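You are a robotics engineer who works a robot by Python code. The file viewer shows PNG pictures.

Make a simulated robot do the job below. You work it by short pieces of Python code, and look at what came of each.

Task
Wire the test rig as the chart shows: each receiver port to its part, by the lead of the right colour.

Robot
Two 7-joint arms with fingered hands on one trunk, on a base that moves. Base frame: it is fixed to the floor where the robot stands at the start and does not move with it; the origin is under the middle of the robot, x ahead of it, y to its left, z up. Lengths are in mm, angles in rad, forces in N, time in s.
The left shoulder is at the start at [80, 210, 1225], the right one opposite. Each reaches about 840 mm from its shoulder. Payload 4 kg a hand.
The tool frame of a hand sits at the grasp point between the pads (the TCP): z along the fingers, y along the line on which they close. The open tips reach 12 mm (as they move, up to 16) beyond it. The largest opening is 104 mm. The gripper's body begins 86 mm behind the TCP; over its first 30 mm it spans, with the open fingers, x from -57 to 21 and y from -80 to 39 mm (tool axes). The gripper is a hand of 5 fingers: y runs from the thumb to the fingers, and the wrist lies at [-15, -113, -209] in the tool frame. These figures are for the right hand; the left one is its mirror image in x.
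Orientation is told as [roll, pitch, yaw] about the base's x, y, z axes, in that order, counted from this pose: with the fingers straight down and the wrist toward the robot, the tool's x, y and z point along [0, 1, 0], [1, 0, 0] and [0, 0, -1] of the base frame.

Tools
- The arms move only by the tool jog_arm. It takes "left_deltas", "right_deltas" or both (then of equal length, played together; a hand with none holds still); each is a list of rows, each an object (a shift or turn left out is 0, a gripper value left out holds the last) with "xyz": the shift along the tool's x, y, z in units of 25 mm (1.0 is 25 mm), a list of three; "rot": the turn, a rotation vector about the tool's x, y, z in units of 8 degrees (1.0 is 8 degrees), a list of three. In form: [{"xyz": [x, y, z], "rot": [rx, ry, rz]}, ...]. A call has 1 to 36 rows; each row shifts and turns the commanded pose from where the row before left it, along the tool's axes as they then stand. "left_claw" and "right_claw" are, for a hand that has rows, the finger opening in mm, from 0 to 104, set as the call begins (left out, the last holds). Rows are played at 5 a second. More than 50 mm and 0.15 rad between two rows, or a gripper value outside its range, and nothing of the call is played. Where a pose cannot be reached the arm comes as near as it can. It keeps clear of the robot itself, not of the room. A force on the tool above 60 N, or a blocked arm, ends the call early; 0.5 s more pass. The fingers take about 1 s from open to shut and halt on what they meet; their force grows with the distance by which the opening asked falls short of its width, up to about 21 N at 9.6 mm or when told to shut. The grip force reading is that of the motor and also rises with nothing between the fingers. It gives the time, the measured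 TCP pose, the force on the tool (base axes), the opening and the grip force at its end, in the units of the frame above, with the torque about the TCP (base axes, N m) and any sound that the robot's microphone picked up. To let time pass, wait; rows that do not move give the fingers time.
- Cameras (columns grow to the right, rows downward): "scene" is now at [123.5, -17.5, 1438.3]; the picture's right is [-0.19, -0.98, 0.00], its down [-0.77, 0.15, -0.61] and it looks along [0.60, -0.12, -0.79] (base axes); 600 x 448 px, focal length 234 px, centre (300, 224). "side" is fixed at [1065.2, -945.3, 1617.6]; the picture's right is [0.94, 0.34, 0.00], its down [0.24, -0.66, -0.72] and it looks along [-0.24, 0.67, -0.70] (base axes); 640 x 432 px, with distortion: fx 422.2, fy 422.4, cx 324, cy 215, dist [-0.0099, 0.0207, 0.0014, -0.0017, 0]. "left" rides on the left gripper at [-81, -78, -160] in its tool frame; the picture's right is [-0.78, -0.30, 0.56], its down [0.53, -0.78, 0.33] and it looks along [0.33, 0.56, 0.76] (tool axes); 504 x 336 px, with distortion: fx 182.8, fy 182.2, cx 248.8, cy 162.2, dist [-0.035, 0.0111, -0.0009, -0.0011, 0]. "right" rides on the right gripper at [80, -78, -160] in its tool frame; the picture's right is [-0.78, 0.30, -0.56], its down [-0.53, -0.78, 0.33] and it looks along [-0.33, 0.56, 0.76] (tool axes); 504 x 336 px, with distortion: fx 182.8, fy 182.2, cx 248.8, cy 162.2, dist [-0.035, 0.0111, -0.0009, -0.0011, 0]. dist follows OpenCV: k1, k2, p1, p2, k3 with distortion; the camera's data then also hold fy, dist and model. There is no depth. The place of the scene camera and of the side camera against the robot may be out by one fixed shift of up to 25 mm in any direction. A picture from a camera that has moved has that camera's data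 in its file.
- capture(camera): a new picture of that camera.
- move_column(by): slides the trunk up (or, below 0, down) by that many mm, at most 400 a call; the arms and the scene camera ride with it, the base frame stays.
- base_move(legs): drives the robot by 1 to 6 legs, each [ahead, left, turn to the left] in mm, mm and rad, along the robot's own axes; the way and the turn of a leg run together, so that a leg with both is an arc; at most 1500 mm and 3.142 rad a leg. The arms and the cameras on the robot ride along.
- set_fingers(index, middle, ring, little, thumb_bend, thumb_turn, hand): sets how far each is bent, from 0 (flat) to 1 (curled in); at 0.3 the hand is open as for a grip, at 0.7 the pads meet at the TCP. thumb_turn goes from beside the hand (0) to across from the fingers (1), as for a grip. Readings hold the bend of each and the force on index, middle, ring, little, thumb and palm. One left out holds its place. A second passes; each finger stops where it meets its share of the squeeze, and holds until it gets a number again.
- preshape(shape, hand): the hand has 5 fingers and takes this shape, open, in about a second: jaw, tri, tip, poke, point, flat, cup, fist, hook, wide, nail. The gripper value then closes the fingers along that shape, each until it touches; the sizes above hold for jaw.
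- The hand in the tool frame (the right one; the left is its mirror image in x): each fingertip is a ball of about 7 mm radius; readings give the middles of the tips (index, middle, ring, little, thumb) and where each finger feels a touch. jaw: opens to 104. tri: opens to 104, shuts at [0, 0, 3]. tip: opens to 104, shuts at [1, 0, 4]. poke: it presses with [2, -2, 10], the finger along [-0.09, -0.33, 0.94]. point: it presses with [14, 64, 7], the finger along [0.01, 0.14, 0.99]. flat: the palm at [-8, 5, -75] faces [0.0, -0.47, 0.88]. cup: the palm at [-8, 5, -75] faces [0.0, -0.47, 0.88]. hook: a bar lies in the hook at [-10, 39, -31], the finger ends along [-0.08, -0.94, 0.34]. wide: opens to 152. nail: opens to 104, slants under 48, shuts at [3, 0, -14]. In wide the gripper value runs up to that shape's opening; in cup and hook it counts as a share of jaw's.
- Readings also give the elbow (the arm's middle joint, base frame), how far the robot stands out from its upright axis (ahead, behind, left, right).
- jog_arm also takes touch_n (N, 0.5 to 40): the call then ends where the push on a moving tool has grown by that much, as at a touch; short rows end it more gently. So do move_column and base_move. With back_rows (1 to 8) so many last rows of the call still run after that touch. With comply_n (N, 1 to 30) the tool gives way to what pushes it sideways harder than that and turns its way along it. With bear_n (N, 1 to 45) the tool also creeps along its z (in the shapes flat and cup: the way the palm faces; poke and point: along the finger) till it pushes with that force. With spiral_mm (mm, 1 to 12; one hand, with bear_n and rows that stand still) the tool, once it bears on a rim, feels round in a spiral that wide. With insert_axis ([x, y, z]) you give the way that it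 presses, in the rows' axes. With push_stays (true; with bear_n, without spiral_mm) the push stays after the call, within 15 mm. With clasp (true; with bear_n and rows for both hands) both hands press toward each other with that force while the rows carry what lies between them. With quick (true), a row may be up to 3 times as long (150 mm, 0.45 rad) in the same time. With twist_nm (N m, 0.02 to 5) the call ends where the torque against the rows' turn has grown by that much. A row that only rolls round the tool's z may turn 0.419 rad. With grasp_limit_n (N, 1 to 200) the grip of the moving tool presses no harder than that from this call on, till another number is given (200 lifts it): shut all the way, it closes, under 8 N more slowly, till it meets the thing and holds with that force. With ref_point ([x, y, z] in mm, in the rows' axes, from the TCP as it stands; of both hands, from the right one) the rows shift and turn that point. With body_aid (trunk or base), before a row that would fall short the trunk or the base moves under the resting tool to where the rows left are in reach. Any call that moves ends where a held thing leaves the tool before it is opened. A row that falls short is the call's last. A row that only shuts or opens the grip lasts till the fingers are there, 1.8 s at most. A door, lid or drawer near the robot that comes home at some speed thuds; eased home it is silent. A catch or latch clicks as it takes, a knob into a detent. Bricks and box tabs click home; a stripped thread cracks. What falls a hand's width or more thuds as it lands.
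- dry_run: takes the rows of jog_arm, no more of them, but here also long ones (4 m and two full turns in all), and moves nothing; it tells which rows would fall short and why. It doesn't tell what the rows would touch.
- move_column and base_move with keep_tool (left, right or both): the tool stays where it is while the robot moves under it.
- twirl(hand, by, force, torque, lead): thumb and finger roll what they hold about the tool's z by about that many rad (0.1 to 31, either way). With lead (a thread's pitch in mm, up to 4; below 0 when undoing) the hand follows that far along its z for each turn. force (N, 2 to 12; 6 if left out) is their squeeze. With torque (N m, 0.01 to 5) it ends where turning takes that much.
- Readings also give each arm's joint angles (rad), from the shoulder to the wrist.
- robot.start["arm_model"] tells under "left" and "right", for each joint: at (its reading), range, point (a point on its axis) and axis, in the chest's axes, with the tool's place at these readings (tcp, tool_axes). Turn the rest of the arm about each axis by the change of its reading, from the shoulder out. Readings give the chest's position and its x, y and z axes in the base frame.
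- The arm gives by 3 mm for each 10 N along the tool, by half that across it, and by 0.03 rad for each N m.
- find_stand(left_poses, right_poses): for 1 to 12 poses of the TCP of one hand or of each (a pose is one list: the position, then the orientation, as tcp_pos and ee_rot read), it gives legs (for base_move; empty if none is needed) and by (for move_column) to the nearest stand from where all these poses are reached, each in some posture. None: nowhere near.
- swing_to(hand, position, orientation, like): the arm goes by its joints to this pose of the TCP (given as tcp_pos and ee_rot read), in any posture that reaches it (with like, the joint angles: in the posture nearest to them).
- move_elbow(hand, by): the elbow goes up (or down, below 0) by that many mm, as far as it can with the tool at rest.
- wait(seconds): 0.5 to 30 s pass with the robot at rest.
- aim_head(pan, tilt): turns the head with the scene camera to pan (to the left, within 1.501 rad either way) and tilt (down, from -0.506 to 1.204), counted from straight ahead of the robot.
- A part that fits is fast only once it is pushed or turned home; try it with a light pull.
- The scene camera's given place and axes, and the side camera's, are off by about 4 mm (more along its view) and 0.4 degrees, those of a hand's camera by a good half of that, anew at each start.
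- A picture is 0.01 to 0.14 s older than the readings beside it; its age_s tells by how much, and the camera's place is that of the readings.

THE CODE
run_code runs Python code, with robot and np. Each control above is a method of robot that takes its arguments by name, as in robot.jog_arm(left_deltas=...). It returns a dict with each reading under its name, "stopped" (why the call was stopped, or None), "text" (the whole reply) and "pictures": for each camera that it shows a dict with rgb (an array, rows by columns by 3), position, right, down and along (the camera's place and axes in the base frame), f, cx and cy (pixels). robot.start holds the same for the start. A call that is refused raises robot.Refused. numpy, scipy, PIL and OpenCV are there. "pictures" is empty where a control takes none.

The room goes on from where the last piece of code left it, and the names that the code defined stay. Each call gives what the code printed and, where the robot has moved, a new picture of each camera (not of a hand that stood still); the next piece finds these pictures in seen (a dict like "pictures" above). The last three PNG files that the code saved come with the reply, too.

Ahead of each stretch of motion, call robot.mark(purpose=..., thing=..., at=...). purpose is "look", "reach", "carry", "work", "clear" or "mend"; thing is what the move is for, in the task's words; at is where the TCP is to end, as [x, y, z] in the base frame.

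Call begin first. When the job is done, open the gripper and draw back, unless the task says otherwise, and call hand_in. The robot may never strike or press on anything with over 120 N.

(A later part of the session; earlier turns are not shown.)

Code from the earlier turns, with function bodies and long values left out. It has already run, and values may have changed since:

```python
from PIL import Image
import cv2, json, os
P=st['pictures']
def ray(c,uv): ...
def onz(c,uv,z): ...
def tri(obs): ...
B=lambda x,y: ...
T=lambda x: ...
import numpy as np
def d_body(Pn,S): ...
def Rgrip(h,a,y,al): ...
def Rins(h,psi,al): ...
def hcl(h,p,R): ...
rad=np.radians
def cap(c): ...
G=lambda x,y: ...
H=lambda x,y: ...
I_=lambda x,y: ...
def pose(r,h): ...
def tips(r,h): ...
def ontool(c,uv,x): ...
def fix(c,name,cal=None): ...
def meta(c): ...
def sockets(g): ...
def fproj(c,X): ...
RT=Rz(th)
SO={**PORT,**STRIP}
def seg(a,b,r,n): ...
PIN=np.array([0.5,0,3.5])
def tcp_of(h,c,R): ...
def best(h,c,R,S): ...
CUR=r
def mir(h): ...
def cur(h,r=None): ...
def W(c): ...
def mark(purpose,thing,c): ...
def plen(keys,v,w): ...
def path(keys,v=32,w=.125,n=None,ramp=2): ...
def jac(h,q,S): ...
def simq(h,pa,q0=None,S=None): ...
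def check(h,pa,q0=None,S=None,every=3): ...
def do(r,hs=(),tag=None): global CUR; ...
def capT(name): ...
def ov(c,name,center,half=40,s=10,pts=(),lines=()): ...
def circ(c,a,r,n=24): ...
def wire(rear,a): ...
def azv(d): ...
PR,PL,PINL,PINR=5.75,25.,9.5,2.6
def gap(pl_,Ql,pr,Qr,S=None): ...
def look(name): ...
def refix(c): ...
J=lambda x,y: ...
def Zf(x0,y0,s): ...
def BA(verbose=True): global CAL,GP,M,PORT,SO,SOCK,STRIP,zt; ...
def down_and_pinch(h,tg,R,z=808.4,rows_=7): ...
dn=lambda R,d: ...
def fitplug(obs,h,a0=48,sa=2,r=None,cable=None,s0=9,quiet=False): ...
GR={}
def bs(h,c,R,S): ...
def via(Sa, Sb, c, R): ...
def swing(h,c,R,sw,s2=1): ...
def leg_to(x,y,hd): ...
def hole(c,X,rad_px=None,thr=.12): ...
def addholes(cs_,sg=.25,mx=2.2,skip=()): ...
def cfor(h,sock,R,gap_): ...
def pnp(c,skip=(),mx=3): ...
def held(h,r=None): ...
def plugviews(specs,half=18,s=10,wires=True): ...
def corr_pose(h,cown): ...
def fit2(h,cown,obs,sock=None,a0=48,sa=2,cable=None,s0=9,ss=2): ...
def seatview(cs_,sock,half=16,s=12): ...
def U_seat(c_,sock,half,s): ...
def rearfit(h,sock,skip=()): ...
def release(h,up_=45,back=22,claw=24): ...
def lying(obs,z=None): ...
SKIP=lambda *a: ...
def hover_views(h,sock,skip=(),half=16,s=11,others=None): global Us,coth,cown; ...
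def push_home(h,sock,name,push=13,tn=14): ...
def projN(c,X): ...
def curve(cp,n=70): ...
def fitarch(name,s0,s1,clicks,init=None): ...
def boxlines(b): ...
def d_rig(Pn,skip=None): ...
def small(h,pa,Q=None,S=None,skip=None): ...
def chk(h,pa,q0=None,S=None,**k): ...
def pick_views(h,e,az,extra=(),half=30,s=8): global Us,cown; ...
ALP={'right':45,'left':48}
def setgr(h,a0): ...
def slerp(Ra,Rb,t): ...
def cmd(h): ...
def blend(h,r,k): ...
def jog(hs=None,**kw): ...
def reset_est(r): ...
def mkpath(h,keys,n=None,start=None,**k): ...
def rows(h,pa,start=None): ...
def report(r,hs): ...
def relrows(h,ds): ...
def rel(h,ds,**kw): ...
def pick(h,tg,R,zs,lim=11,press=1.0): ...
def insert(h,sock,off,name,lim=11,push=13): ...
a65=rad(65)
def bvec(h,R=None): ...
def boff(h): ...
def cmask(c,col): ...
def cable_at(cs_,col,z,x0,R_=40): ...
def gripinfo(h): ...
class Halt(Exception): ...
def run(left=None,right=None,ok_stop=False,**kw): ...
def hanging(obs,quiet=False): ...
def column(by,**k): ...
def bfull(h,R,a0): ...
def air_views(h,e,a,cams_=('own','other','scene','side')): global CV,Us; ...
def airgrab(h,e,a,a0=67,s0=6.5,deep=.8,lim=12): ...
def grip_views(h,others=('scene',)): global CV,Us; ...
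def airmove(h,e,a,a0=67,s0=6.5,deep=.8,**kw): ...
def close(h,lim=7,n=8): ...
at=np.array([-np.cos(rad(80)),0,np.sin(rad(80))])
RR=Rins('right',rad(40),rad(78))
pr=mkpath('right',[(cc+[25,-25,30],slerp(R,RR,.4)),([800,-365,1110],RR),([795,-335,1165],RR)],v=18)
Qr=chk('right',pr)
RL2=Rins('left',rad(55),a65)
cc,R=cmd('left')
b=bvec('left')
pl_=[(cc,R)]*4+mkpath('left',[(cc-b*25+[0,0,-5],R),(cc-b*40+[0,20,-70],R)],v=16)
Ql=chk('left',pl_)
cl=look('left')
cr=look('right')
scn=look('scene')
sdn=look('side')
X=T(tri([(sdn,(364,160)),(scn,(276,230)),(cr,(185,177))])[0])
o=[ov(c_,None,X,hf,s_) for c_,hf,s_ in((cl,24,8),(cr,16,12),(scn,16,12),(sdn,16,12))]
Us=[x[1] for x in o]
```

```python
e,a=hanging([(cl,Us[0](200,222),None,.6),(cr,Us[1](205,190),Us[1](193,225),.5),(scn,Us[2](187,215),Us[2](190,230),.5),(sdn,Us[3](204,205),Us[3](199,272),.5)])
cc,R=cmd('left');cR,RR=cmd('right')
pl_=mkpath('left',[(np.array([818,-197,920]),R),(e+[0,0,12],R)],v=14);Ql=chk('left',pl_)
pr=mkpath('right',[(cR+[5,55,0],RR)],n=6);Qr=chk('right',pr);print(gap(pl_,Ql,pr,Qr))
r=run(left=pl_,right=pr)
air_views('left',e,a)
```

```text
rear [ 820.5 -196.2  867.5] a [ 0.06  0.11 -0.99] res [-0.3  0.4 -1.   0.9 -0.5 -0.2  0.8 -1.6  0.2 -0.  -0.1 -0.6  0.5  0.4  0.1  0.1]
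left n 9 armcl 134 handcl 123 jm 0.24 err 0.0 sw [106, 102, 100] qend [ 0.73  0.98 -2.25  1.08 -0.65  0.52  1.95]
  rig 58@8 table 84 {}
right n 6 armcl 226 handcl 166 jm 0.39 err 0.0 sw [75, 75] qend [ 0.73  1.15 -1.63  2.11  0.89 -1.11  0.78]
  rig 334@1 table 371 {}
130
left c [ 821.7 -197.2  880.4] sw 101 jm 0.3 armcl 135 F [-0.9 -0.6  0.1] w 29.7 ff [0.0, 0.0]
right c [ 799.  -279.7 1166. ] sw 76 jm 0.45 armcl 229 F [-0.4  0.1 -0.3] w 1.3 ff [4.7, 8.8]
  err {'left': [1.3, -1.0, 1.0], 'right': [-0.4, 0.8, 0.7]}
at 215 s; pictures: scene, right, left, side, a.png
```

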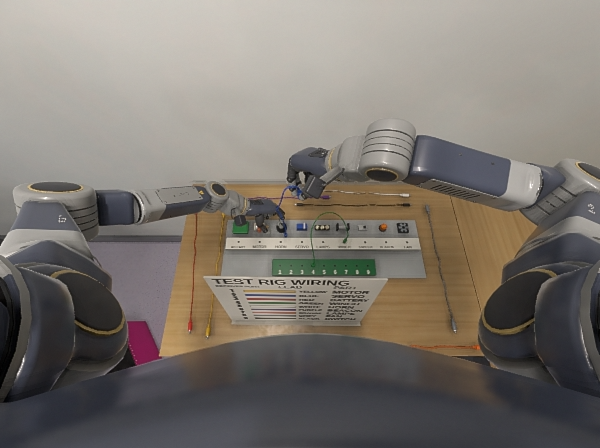

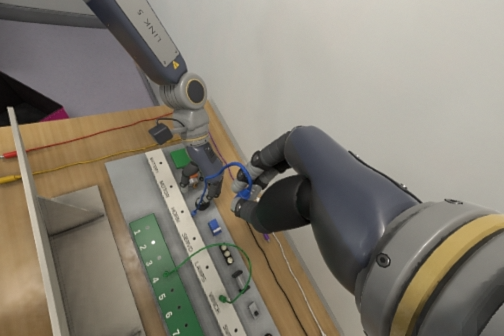

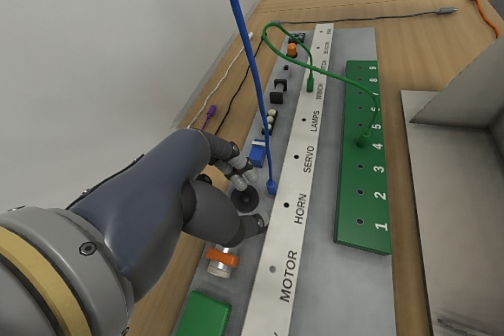

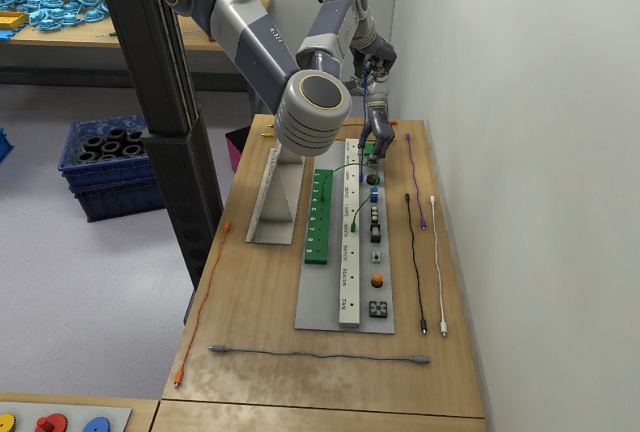

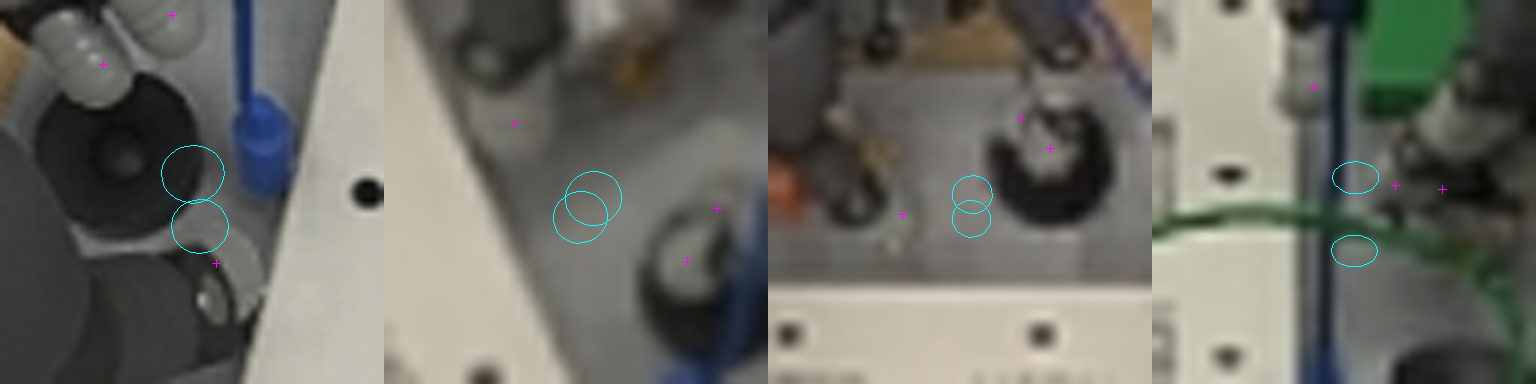

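```python
X=np.array([812,-232,850.])
air_views('left',X,np.array([0,0,-1.]))
```

```text
at 220 s; pictures: a.png
```

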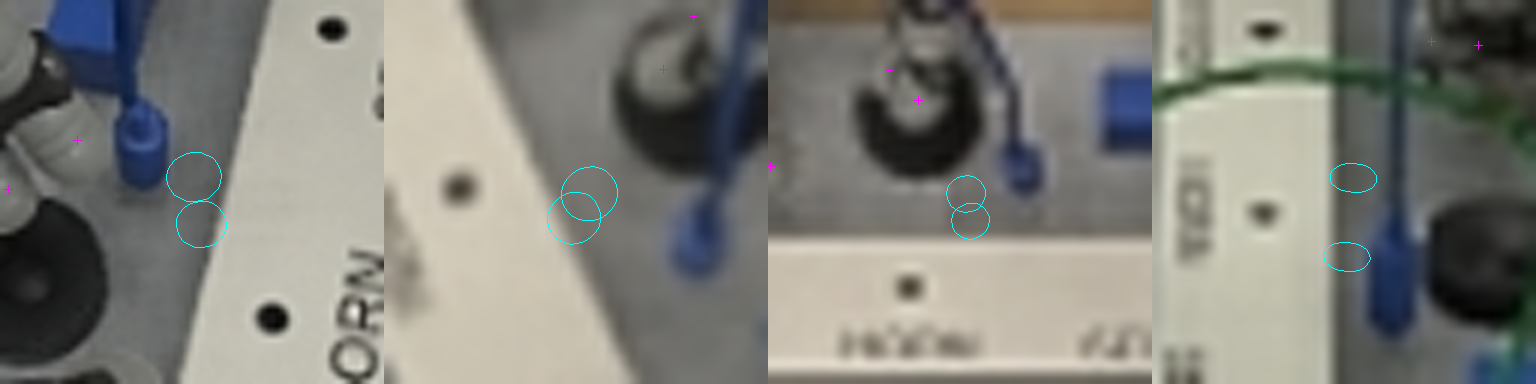

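```python
e,a=hanging([(CV[0],Us[0](141,130),Us[0](143,170),.3),(CV[1],Us[1](316,230),Us[1](310,255),.6),(CV[2],Us[2](252,163),Us[2](257,178),.5),(CV[3],Us[3](241,243),Us[3](239,322),.4)])
c1=look('left');r=do(robot.wait(seconds=0.5));c2=look('left')
d=np.abs(c1['rgb'].astype(int)-c2['rgb'].astype(int)).max(2);u=fproj(c1,RT@e).astype(int);print('change',d[u[1]-10:u[1]+15,u[0]-10:u[0]+10].max())
Image.fromarray(np.hstack([ov(c_,None,e,16,11,lines=wire(e,a)[:2])[0] for c_ in(c1,c2)])).save('a.png')
```

```text
rear [ 827.4 -245.3  840.8] a [ 0.1  -0.06 -0.99] res [ 1.2 -0.5  1.4 -0.2 -3.5 -0.5 -3.4 -0.8 -1.1 -1.3 -0.7 -0.5  4.3  0.1  5.3  0.7  0.1 -0.1]
change 112
at 224 s; pictures: scene, side, a.png
```

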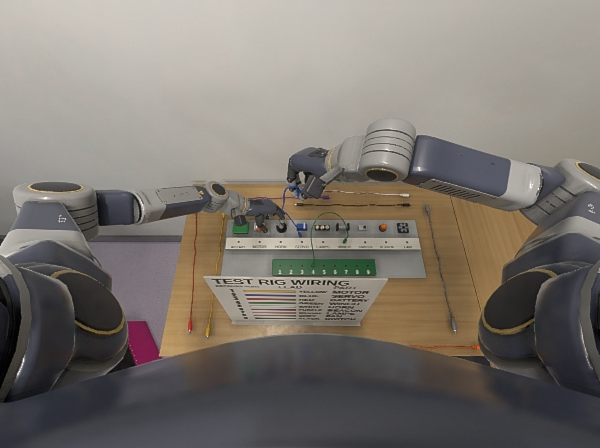

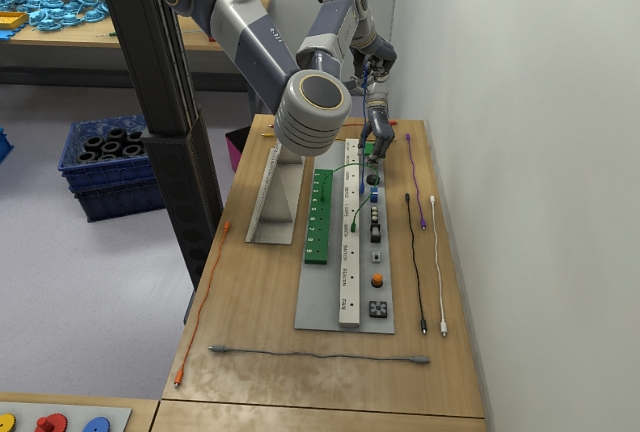

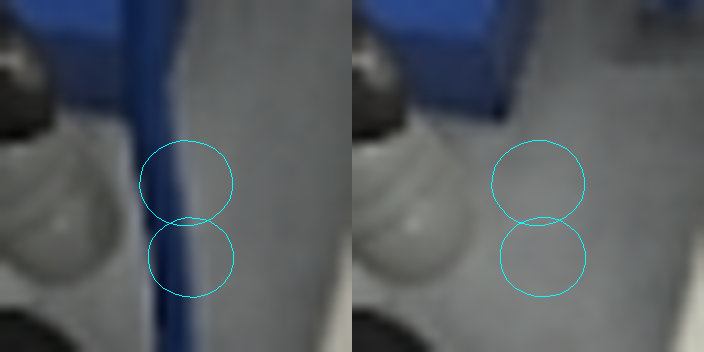

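```python
cR,RR=cmd('right')
pr=mkpath('right',[(cR+[-4,0,26],RR),(cR+[-34,0,28],RR),(cR+[-38,0,13],RR)],v=9)
r=run(right=pr)
r=do(robot.wait(seconds=0.8))
X=np.array([785,-250,857.])
air_views('left',X,np.array([0,0,-1.]))
```

```text
right c [ 761.9 -280.8 1179.7] sw 76 jm 0.32 armcl 229 F [-0.5  0.1  0.8] w 1.2 ff [4.8, 8.5]
  err {'right': [0.6, -0.5, 1.2]}
at 231 s; pictures: scene, right, side, a.png
```

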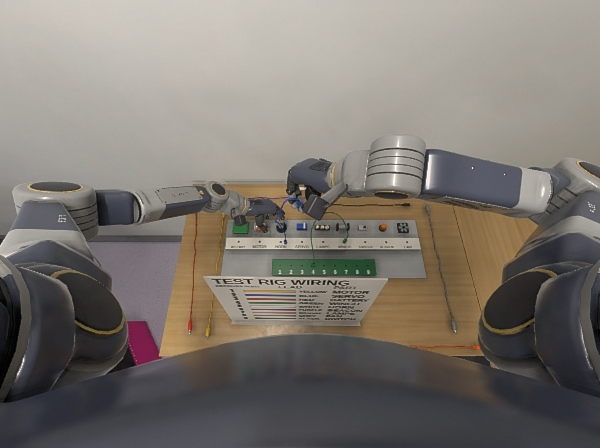

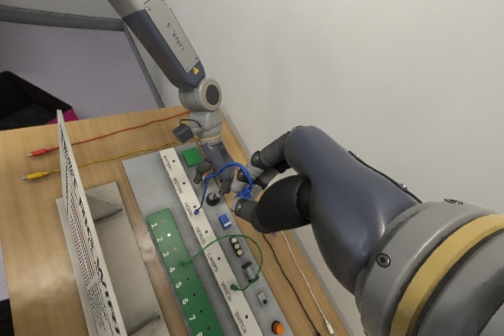

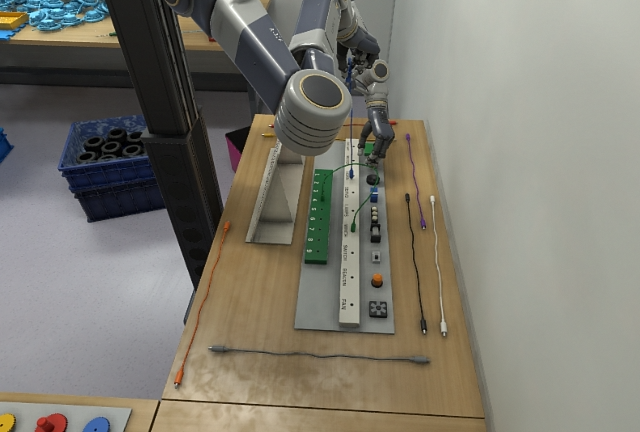

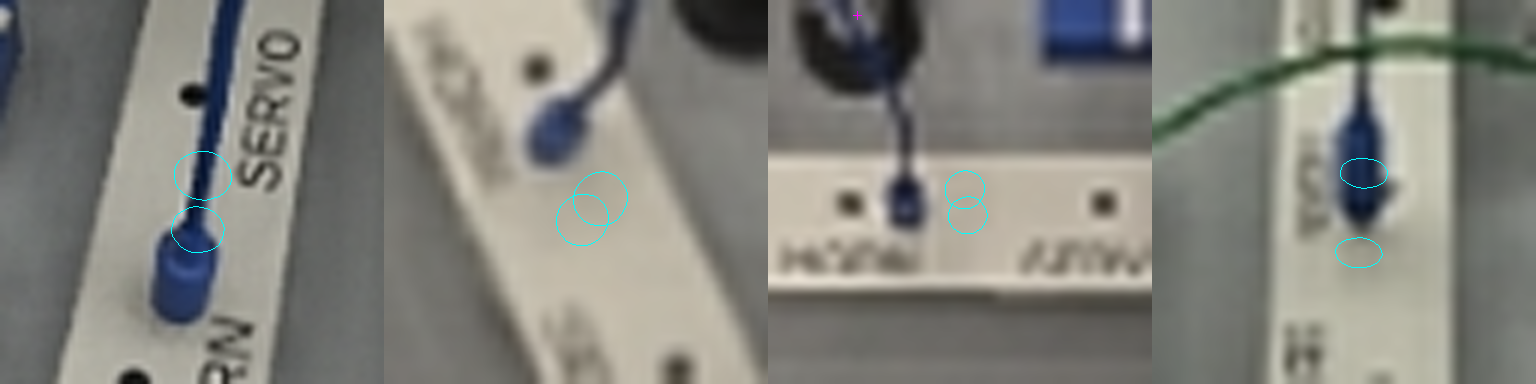

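```python
e,a=hanging([(CV[0],Us[0](187,255),Us[0](178,300),.3),(CV[1],Us[1](179,122),Us[1](165,143),.6),(CV[2],Us[2](137,197),Us[2](139,212),.5),(CV[3],Us[3](208,132),Us[3](208,205),.4)])
def airapproach(h,e,a,a0=67,s0=6.5,deep=1.0,back=22,psi=None,via=(),**kw):
    cc,R=cmd(h);y=R[:,1] if psi is None else Rins(h,rad(psi),0)[:,1];R2=Rgrip(h,a,y,rad(a0));b=bfull(h,R2,a0)
    tg=e+a*s0+b*deep-R2[:,1]*.5
    pa=mkpath(h,list(via)+[(tg-b*back+[0,0,3],R2)],v=20,ramp=1.5);pa=pa+mkpath(h,[(tg,R2)],start=pa[-1],v=8,ramp=1)
    Q=chk(h,pa);o_='left' if h=='right' else 'right';g=gap(*((pa,Q,[cur(o_)],[np.array(CUR[o_+'_joint angles'])]) if h=='left' else ([cur(o_)],[np.array(CUR[o_+'_joint angles'])],pa,Q)));print('  gap',g)
    if g<8: raise Halt('hands too near')
    ALP[h]=a0;at=np.array([-np.cos(rad(a0)),0,np.sin(rad(a0))]);GR[h]=((-at*s0+[0,-.5,0])*mir(h),at*mir(h))
    return run(**{h:pa},**kw)
r=airapproach('left',e,a,psi=55)
air_views('left',e,a,('own','side'))
```

```text
rear [ 784.8 -231.9  856.4] a [ 0.05 -0.02 -1.  ] res [ 0.4 -0.1  0.2  0.5  0.2  0.2  0.6  0.5 -0.5 -1.1  0.2 -0.   0.7 -0.8  0.7  0.8  0.1 -0. ]
left n 8 armcl 83 handcl 71 jm 0.26 err 0.0 sw [99, 97, 98] qend [ 0.76  0.86 -2.3   1.14 -0.68  0.32  1.87]
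  rig 33@7 table 56 {}
  gap 150
left c [ 784.3 -231.8  850.5] sw 99 jm 0.25 armcl 83 F [-0.  -0.4 -0.5] w 29.7 ff [0.0, 0.0]
  err {'left': [0.3, 0.4, 0.7]}
at 233 s; pictures: scene, left, side, a.png
```

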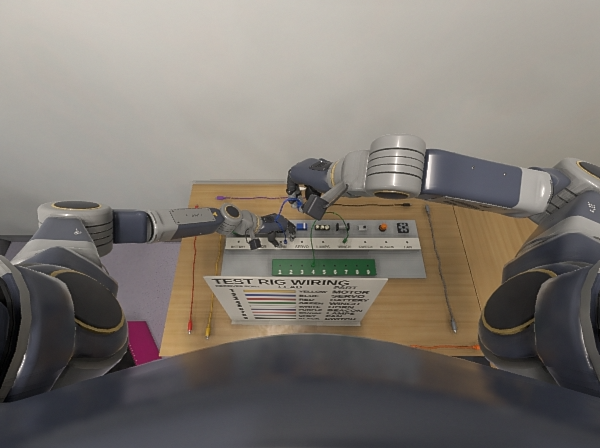

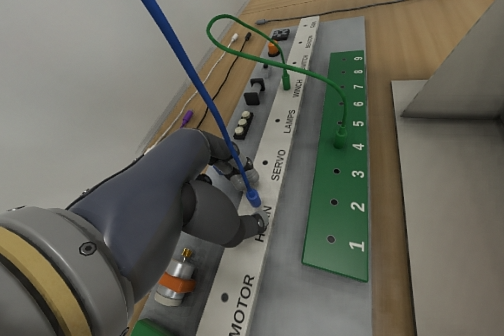

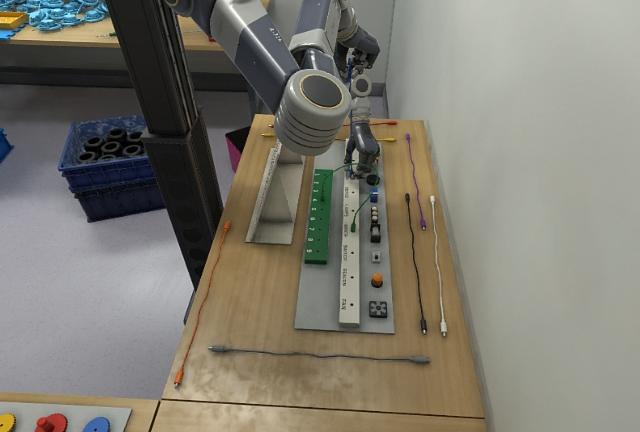

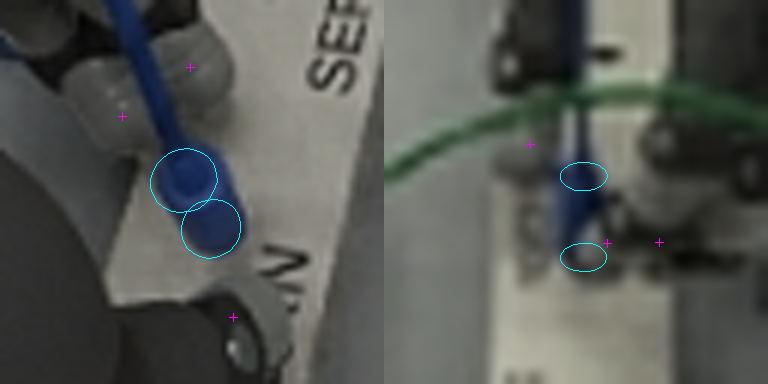

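```python
r=close('left');grip_views('left',('side',))
sd0=fix(P['side'],'side')
for n,uv in(('g1',B(570,254)),('g2',B(529,486)),('g1in',B(470,253)),('g2in',B(398,483))): print(n,T(onz(sd0,uv,803.5)).round(0),end=' ')
def ony(c,uv,y):
    o,v=ray(c,uv);o,v=T(o),T(v);return o+v*(y-o[1])/v[1]
print(ony(sd0,B(526,38),-138).round(0),ony(sd0,B(468,258),-400).round(0))
```

```text
left c [ 784.7 -231.5  850.3] sw 99 jm 0.25 armcl 83 F [0.2 0.6 0.6] w 6.1 ff [2.5, 4.9]
  tips [[-9.0, 11.9, 3.8], [8.2, 10.4, 4.1], [0.2, -9.7, 3.2]] touch [[-6.3, 7.6, 3.2], [4.0, 7.0, 7.9], None, None, [-1.2, -4.0, 3.8]] [2.5, 2.7, 0.0, 0.1, 4.9, 0.0]
g1 [ 630. -139.  804.] g2 [ 627. -400.  804.] g1in [ 550. -142.  804.] g2in [ 536. -403.  803.] [ 604. -138.  996.] [ 599. -400.  998.]
at 236 s; pictures: scene, left, side, a.png
```

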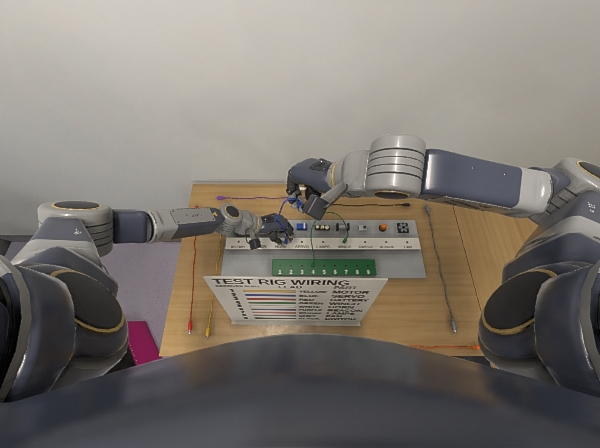

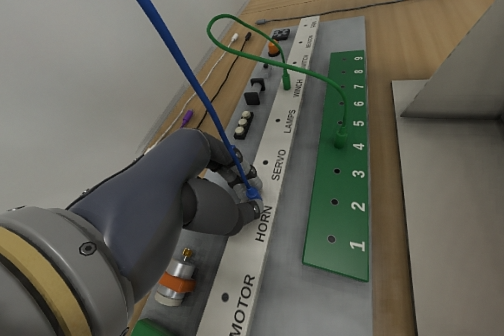

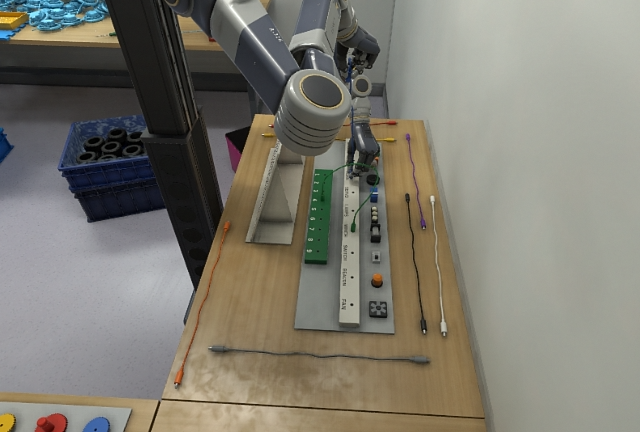

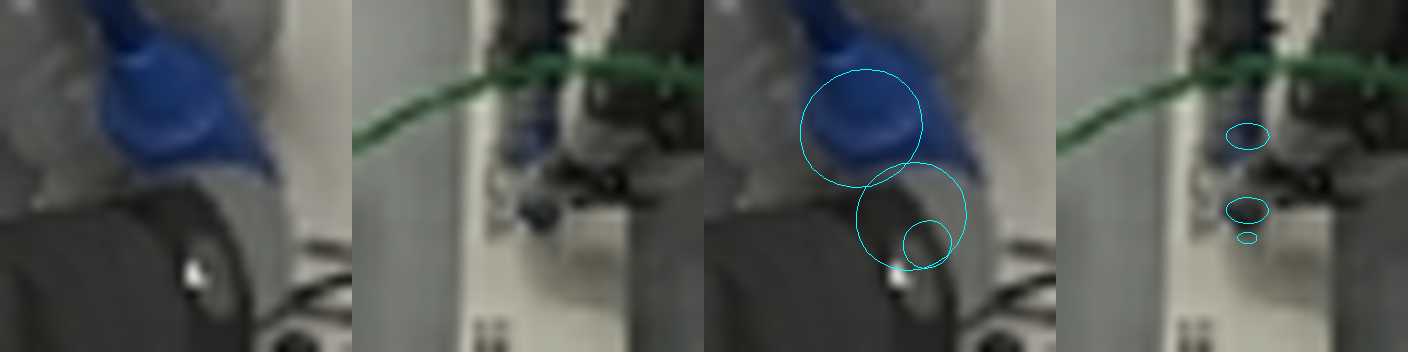

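```python
import inspect
print(GR,ALP)
print(cur('left'),cur('right'))
```

```text
{'left': (array([-2.54, -0.5 , -5.98]), array([0.39, 0.  , 0.92])), 'right': (array([ 1.04, -2.  , -5.91]), array([-0.17,  0.  ,  0.98]))} {'right': 80, 'left': 67}
(array([ 784.69, -231.49,  850.32]), array([[ 0.77,  0.57, -0.28],
       [ 0.52, -0.82, -0.24],
       [-0.36,  0.04, -0.93]])) (array([ 761.76, -280.86, 1179.78]), array([[-0.63,  0.77, -0.13],
       [ 0.75,  0.64,  0.16],
       [ 0.21,  0.  , -0.98]]))
at 236 s; pictures: none, as the robot has not moved
```

```python
cs={n:look(n) for n in ['scene','side','left','right']}
Image.fromarray(cv2.resize(cs['scene']['rgb'],None,fx=2,fy=2,interpolation=cv2.INTER_CUBIC)).save('a.png')
Image.fromarray(cv2.resize(cs['side']['rgb'],None,fx=2,fy=2,interpolation=cv2.INTER_CUBIC)).save('b.png')
Image.fromarray(np.hstack([cv2.resize(cs[n]['rgb'],None,fx=1.6,fy=1.6,interpolation=cv2.INTER_CUBIC) for n in ['left','right']])).save('c.png')
print(SO); print(PIN,PR,PL,PINL)
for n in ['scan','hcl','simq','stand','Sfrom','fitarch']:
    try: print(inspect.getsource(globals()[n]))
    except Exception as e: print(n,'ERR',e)
```

```text
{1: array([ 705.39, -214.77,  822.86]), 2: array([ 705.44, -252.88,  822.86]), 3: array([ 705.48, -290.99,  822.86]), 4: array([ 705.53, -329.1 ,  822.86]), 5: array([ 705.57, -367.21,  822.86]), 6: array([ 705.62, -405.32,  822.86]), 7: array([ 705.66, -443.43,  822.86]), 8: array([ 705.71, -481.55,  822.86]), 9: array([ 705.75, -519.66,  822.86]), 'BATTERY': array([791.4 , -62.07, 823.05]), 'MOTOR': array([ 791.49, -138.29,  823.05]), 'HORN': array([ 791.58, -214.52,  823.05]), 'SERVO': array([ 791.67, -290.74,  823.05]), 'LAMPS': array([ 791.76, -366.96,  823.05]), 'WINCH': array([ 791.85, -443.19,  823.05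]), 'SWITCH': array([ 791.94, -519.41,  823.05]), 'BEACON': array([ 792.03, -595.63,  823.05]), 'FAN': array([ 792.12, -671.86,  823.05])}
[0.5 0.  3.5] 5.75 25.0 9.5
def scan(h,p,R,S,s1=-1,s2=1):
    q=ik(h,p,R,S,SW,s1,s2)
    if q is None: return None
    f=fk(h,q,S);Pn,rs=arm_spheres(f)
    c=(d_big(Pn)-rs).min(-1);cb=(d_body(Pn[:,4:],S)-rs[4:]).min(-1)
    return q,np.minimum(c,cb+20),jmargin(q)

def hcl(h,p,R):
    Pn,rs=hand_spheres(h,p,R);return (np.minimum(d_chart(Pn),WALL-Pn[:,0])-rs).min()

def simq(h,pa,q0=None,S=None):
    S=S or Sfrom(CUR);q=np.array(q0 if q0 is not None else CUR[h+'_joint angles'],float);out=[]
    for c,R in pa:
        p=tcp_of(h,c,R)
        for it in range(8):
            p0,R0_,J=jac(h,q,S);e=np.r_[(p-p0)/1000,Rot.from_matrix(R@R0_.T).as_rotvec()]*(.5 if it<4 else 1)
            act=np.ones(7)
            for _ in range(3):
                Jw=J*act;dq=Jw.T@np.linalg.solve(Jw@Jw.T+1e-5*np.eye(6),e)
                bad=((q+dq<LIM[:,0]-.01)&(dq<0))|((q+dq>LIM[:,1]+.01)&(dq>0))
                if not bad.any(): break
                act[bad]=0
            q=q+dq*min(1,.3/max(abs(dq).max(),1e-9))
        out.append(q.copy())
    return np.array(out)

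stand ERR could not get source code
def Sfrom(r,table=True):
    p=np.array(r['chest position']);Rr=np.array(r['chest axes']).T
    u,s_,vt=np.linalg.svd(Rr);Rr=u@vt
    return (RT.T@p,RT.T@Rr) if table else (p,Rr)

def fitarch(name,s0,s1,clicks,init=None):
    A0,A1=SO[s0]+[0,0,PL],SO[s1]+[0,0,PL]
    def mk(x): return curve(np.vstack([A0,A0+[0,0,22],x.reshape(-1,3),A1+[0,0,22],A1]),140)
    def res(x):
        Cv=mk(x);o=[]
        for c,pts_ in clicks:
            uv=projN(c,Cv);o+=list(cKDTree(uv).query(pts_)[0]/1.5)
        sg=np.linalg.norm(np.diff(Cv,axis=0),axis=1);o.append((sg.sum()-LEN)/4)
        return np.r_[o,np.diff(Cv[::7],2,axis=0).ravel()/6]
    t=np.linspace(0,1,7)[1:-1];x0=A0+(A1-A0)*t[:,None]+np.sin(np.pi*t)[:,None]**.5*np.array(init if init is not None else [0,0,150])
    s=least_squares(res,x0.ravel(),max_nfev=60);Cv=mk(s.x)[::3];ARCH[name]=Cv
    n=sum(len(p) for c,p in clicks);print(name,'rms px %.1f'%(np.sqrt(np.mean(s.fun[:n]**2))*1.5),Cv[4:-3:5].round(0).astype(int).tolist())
at 236 s; pictures: a.png, b.png, c.png
```

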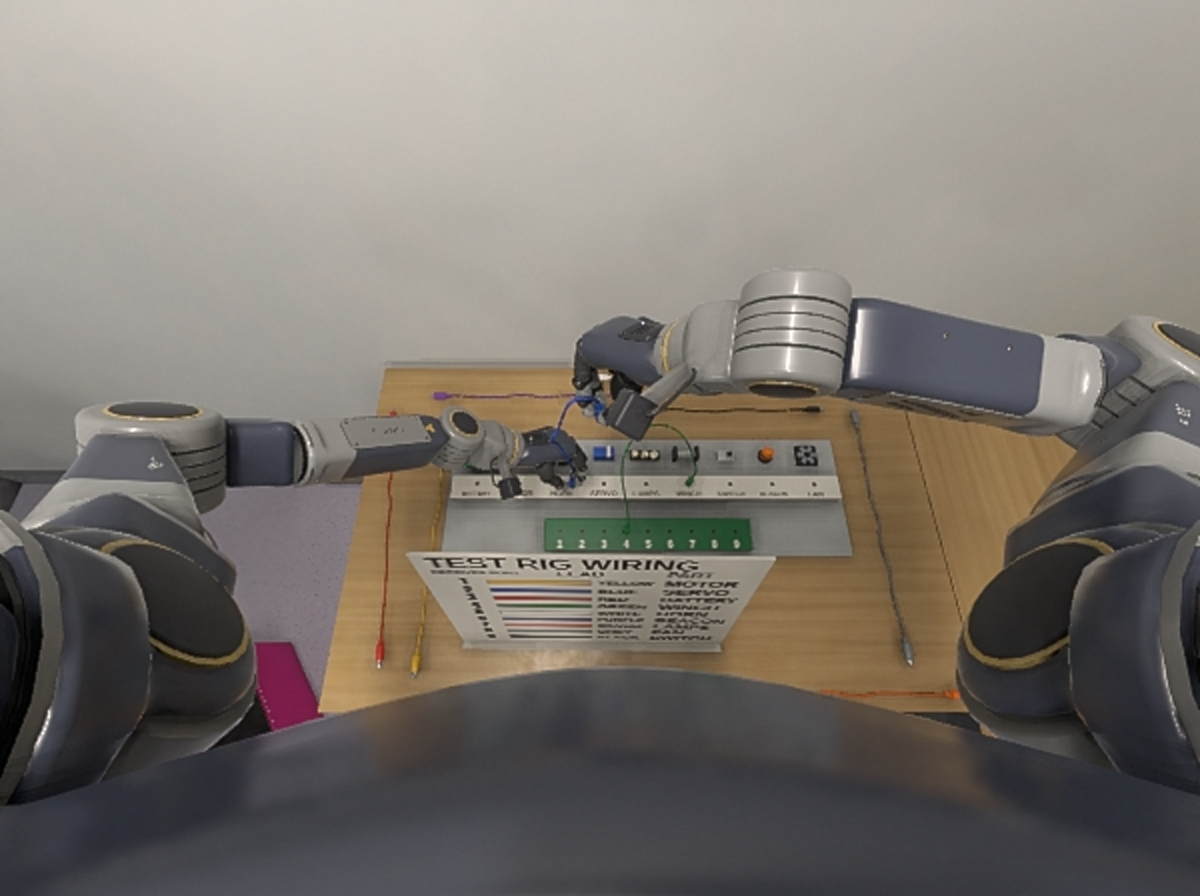

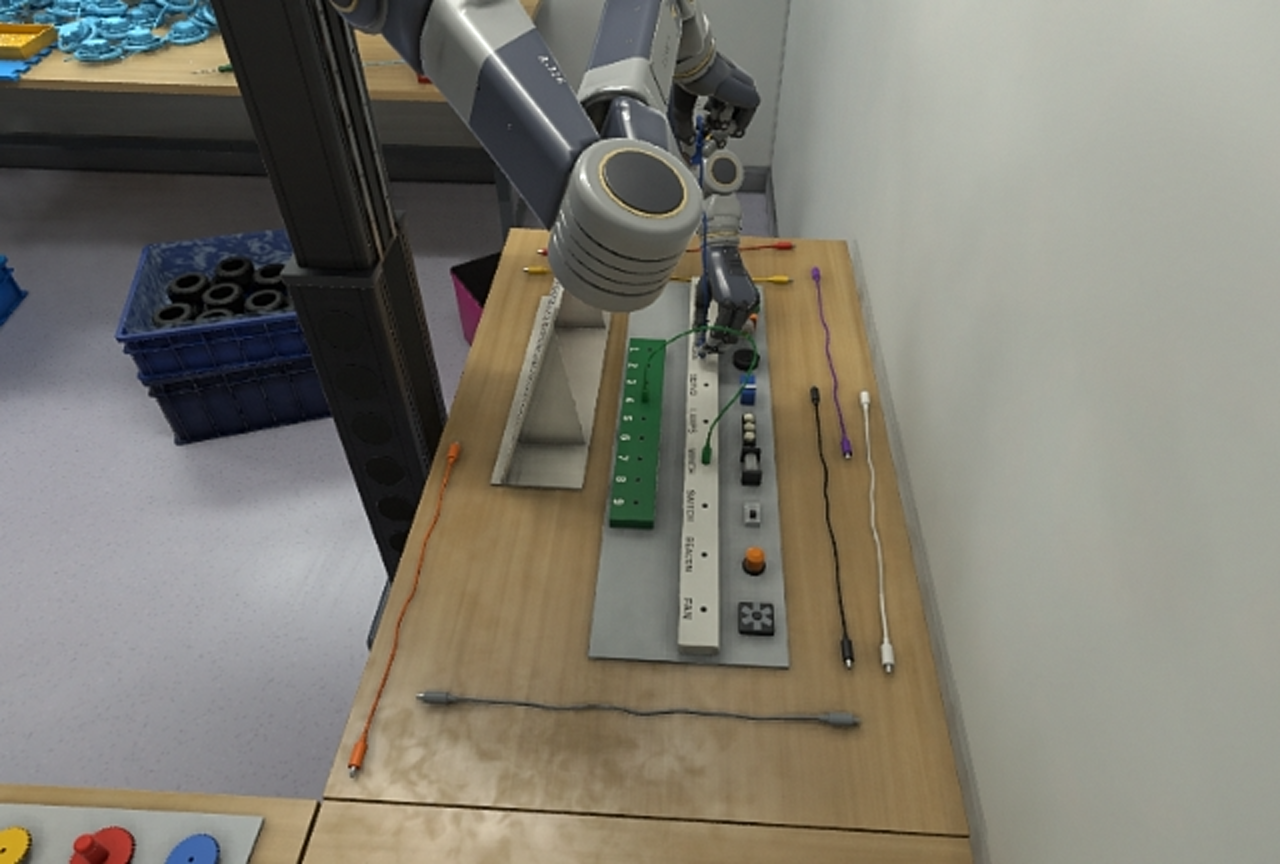

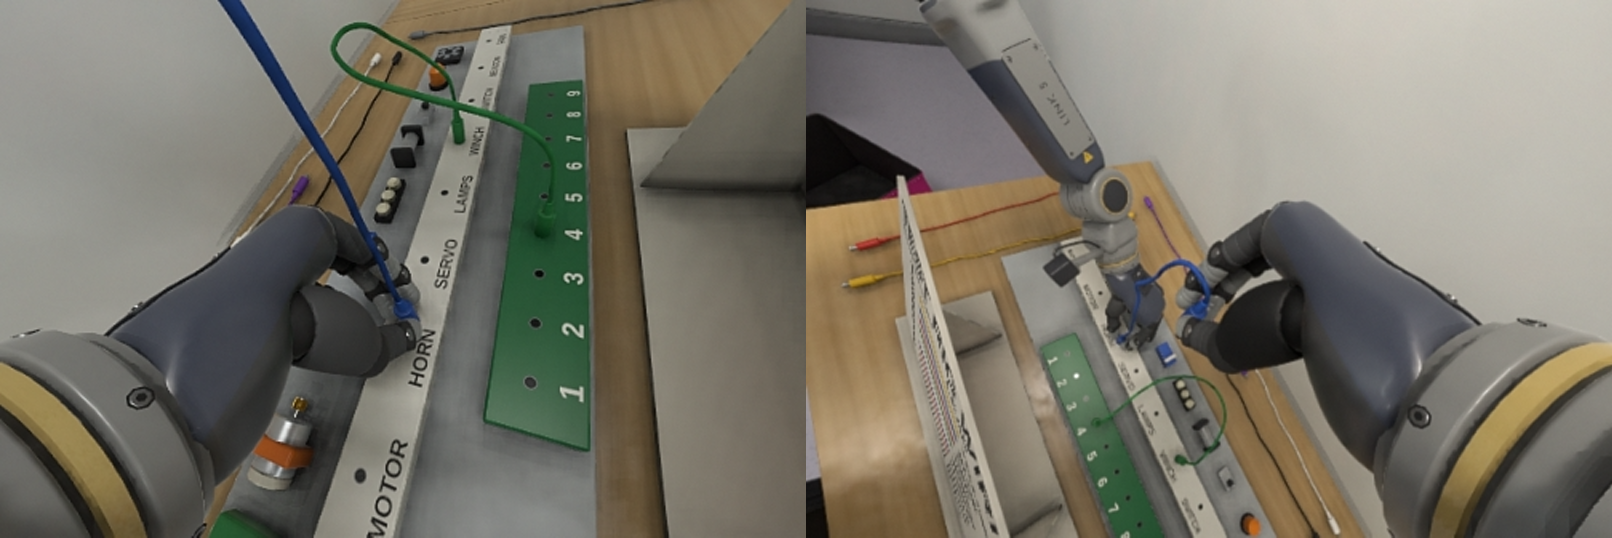

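```python
h='left';setg=lambda h,a0,s0,y=0:GR.__setitem__(h,((-np.array([-np.cos(rad(a0)),0,np.sin(rad(a0))])*s0+[0,y,0])*mir(h),np.array([-np.cos(rad(a0)),0,np.sin(rad(a0))])*mir(h)))
cl,Rl=cmd('left');cr,Rr=cmd('right')
for psi in (60,66,72):
    R2=Rins('left',rad(psi),rad(72));c2=cfor('left',2,R2,9)
    pl=mkpath('left',[(cl+[-10,-2,14],Rl),(c2+[12,2,8],R2),(c2,R2)],v=14)
    print(psi,c2.round(0));Ql=chk('left',pl)
for c3,ps in (((800,-335,1035),35),((810,-325,1030),30),((790,-350,1030),35)):
    R3=Rins('right',rad(ps),rad(78))
    pr=mkpath('right',[(np.array(c3,float),R3)],n=len(pl));Qr=chk('right',pr);print(c3,'gap',gap(pl,Ql,pr,Qr))
print(CUR['left_fingertips'],CUR['right_fingertips'])
```

```text
60 [ 704. -255.  860.]
left n 9 armcl 40 handcl -7 jm 0.03 err 0.0 sw [102, 114, 116] qend [ 0.67  0.95 -2.54  1.41 -0.69 -0.01  1.97]
  rig 37@0 table 60 {}
66 [ 703. -254.  860.]
left n 9 armcl 53 handcl -1 jm 0.05 err 0.0 sw [102, 114, 116] qend [ 0.64  0.96 -2.51  1.38 -0.72  0.09  1.94]
  rig 37@0 table 60 {}
72 [ 703. -254.  860.]
left n 9 armcl 64 handcl 5 jm 0.09 err 0.0 sw [102, 114, 116] qend [ 0.6   0.97 -2.48  1.34 -0.74  0.19  1.91]
  rig 37@0 table 60 {}
right n 9 armcl 125 handcl 126 jm 0.33 err 0.0 sw [78, 79, 79] qend [ 1.05  0.99 -2.08  1.96  0.59 -0.75  0.72]
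  rig 206@8 table 240 {}
(800, -335, 1035) gap 107
right n 9 armcl 119 handcl 128 jm 0.33 err 0.0 sw [78, 78, 78] qend [ 1.01  0.93 -2.06  1.93  0.48 -0.81  0.84]
  rig 200@8 table 235 {}
(810, -325, 1030) gap 102
right n 9 armcl 115 handcl 117 jm 0.32 err 0.0 sw [78, 79, 79] qend [ 1.13  1.01 -2.15  1.98  0.58 -0.71  0.69]
  rig 203@8 table 235 {}
(790, -350, 1030) gap 106
[[-9.0, 11.9, 3.8], [8.2, 10.4, 4.1], [25.6, -5.2, -64.0], [36.5, -6.2, -68.5], [0.2, -9.7, 3.2]] [[9.4, 3.8, 3.9], [-8.0, 7.5, 4.8], [-25.2, -3.4, -65.2], [-37.4, -5.2, -70.8], [1.2, -10.8, 3.3]]
at 236 s; pictures: none, as the robot has not moved
```

```python
R2=Rins('left',rad(72),rad(72));c2=cfor('left',2,R2,9)
pl=mkpath('left',[(cl+[-10,-2,14],Rl),(c2+[12,2,8],R2),(c2,R2)],v=12)
R3=Rins('right',rad(35),rad(78));pr=mkpath('right',[(np.array([795,-330,1015.]),R3)],n=len(pl))
Ql=chk('left',pl);Qr=chk('right',pr);print(gap(pl,Ql,pr,Qr),len(pl))
mark('carry','blue lead to port 2',c2)
r=run(left=pl,right=pr,grasp_limit_n=12,left_claw=0,right_claw=0)
gripinfo('left');gripinfo('right')
hover_views('left',2)
```

```text
left n 10 armcl 64 handcl 5 jm 0.09 err 0.0 sw [99, 104, 115, 116] qend [ 0.6   0.97 -2.48  1.34 -0.74  0.19  1.91]
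  rig 36@0 table 59 {}
right n 10 armcl 105 handcl 107 jm 0.33 err 0.0 sw [76, 79, 80, 80] qend [ 1.05  0.95 -2.13  1.92  0.52 -0.71  0.74]
  rig 186@9 table 220 {}
88 10
left c [ 703.1 -254.5  858.9] sw 117 jm 0.08 armcl 63 F [ 0.4 -0.1 -0.5] w 5.5 ff [8.7, 9.7]
right c [ 796.  -332.2 1015.5] sw 80 jm 0.43 armcl 106 F [ 0.2  0.5 -0.6] w 1.2 ff [3.0, 8.5]
  err {'left': [-0.1, -0.4, -0.8], 'right': [1.0, -2.2, 0.5]}
  tips [[-9.0, 11.9, 3.8], [8.7, 5.9, 2.6], [0.8, -7.2, 1.6]] touch [[-6.0, 8.3, 3.5], [5.8, 5.6, 8.7], None, None, [-0.4, -2.1, 2.7]] [8.7, 6.1, 0.0, 0.0, 9.7, 0.0]
  tips [[8.8, 4.0, 3.2], [-8.0, 7.5, 4.8], [1.8, -11.1, 2.9]] touch [[6.0, 2.9, 1.4], [-5.3, 4.2, 6.2], None, None, [0.1, -5.0, 4.3]] [3.0, 6.9, 0.0, 0.1, 8.5, 0.1]
left holes 10 shift [ 0.4 -1.  -1.5] [0.1 0.6 0.1] rms 0.09
right holes 8 shift [-0.3  0.7 -0.1] [ 2.4 -1.6 -1.6] rms 0.6
[8.7, 9.7] [[-9.0, 11.9, 3.8], [0.8, -7.2, 1.6]] pred tip-hole [ 0.5 -1.5  6.7]
at 238 s; pictures: scene, right, left, side, a.png
```

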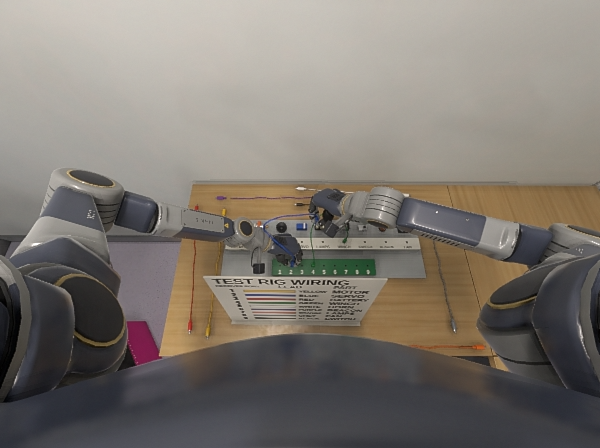

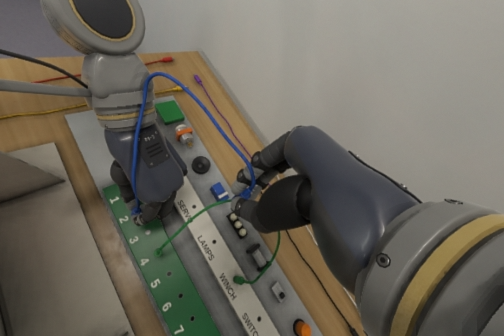

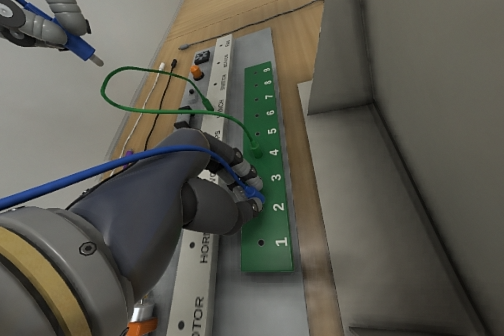

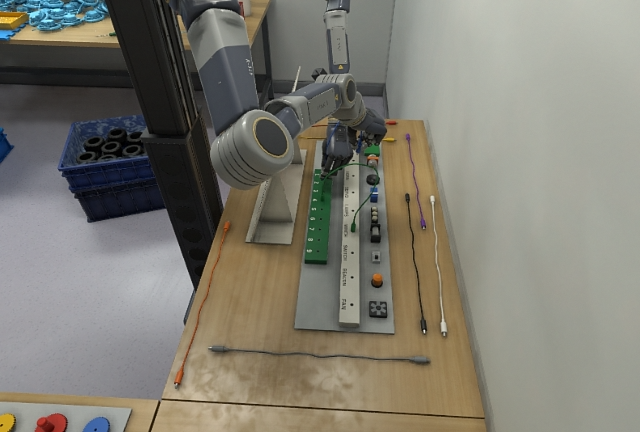

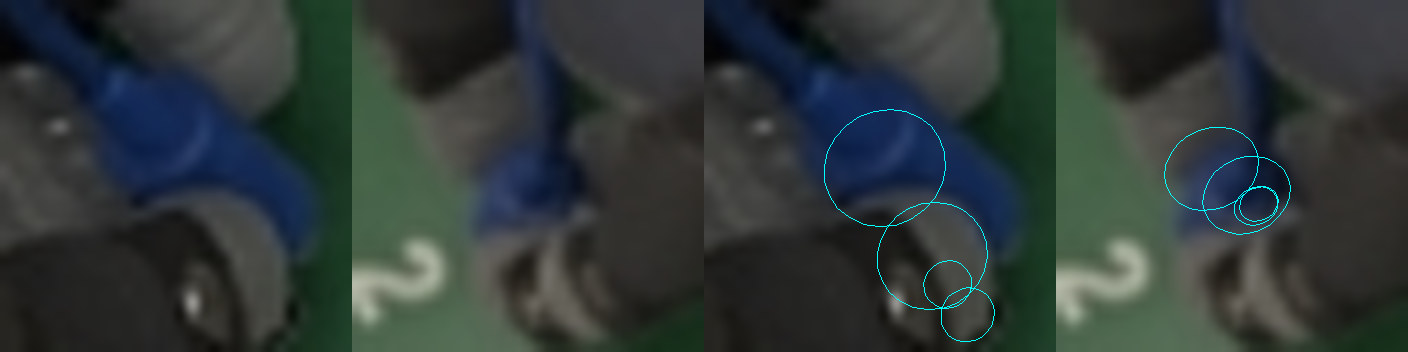

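```python
cs_sc=look('scene');cs_sd=look('side')
cc,R=cur('left')
o=[ov(c_,None,cc+[0,0,-5],hf,s_) for c_,hf,s_ in ((cown,22,10),(coth,11,20),(cs_sd,11,20))]
U3=[x[1] for x in o]
def gam(im,g=.6): return (255*(im/255.)**g).astype(np.uint8)
Image.fromarray(gam(np.hstack([x[0] for x in o]))).save('a.png')
cc2,R2_=cur('right')
o=[ov(c_,None,cc2+[0,0,-8],hf,s_) for c_,hf,s_ in ((coth,22,10),(cown,44,5),(cs_sc,11,20))]
U4=[x[1] for x in o]
Image.fromarray(gam(np.hstack([x[0] for x in o]))).save('b.png')
```

```text
at 238 s; pictures: a.png, b.png
```

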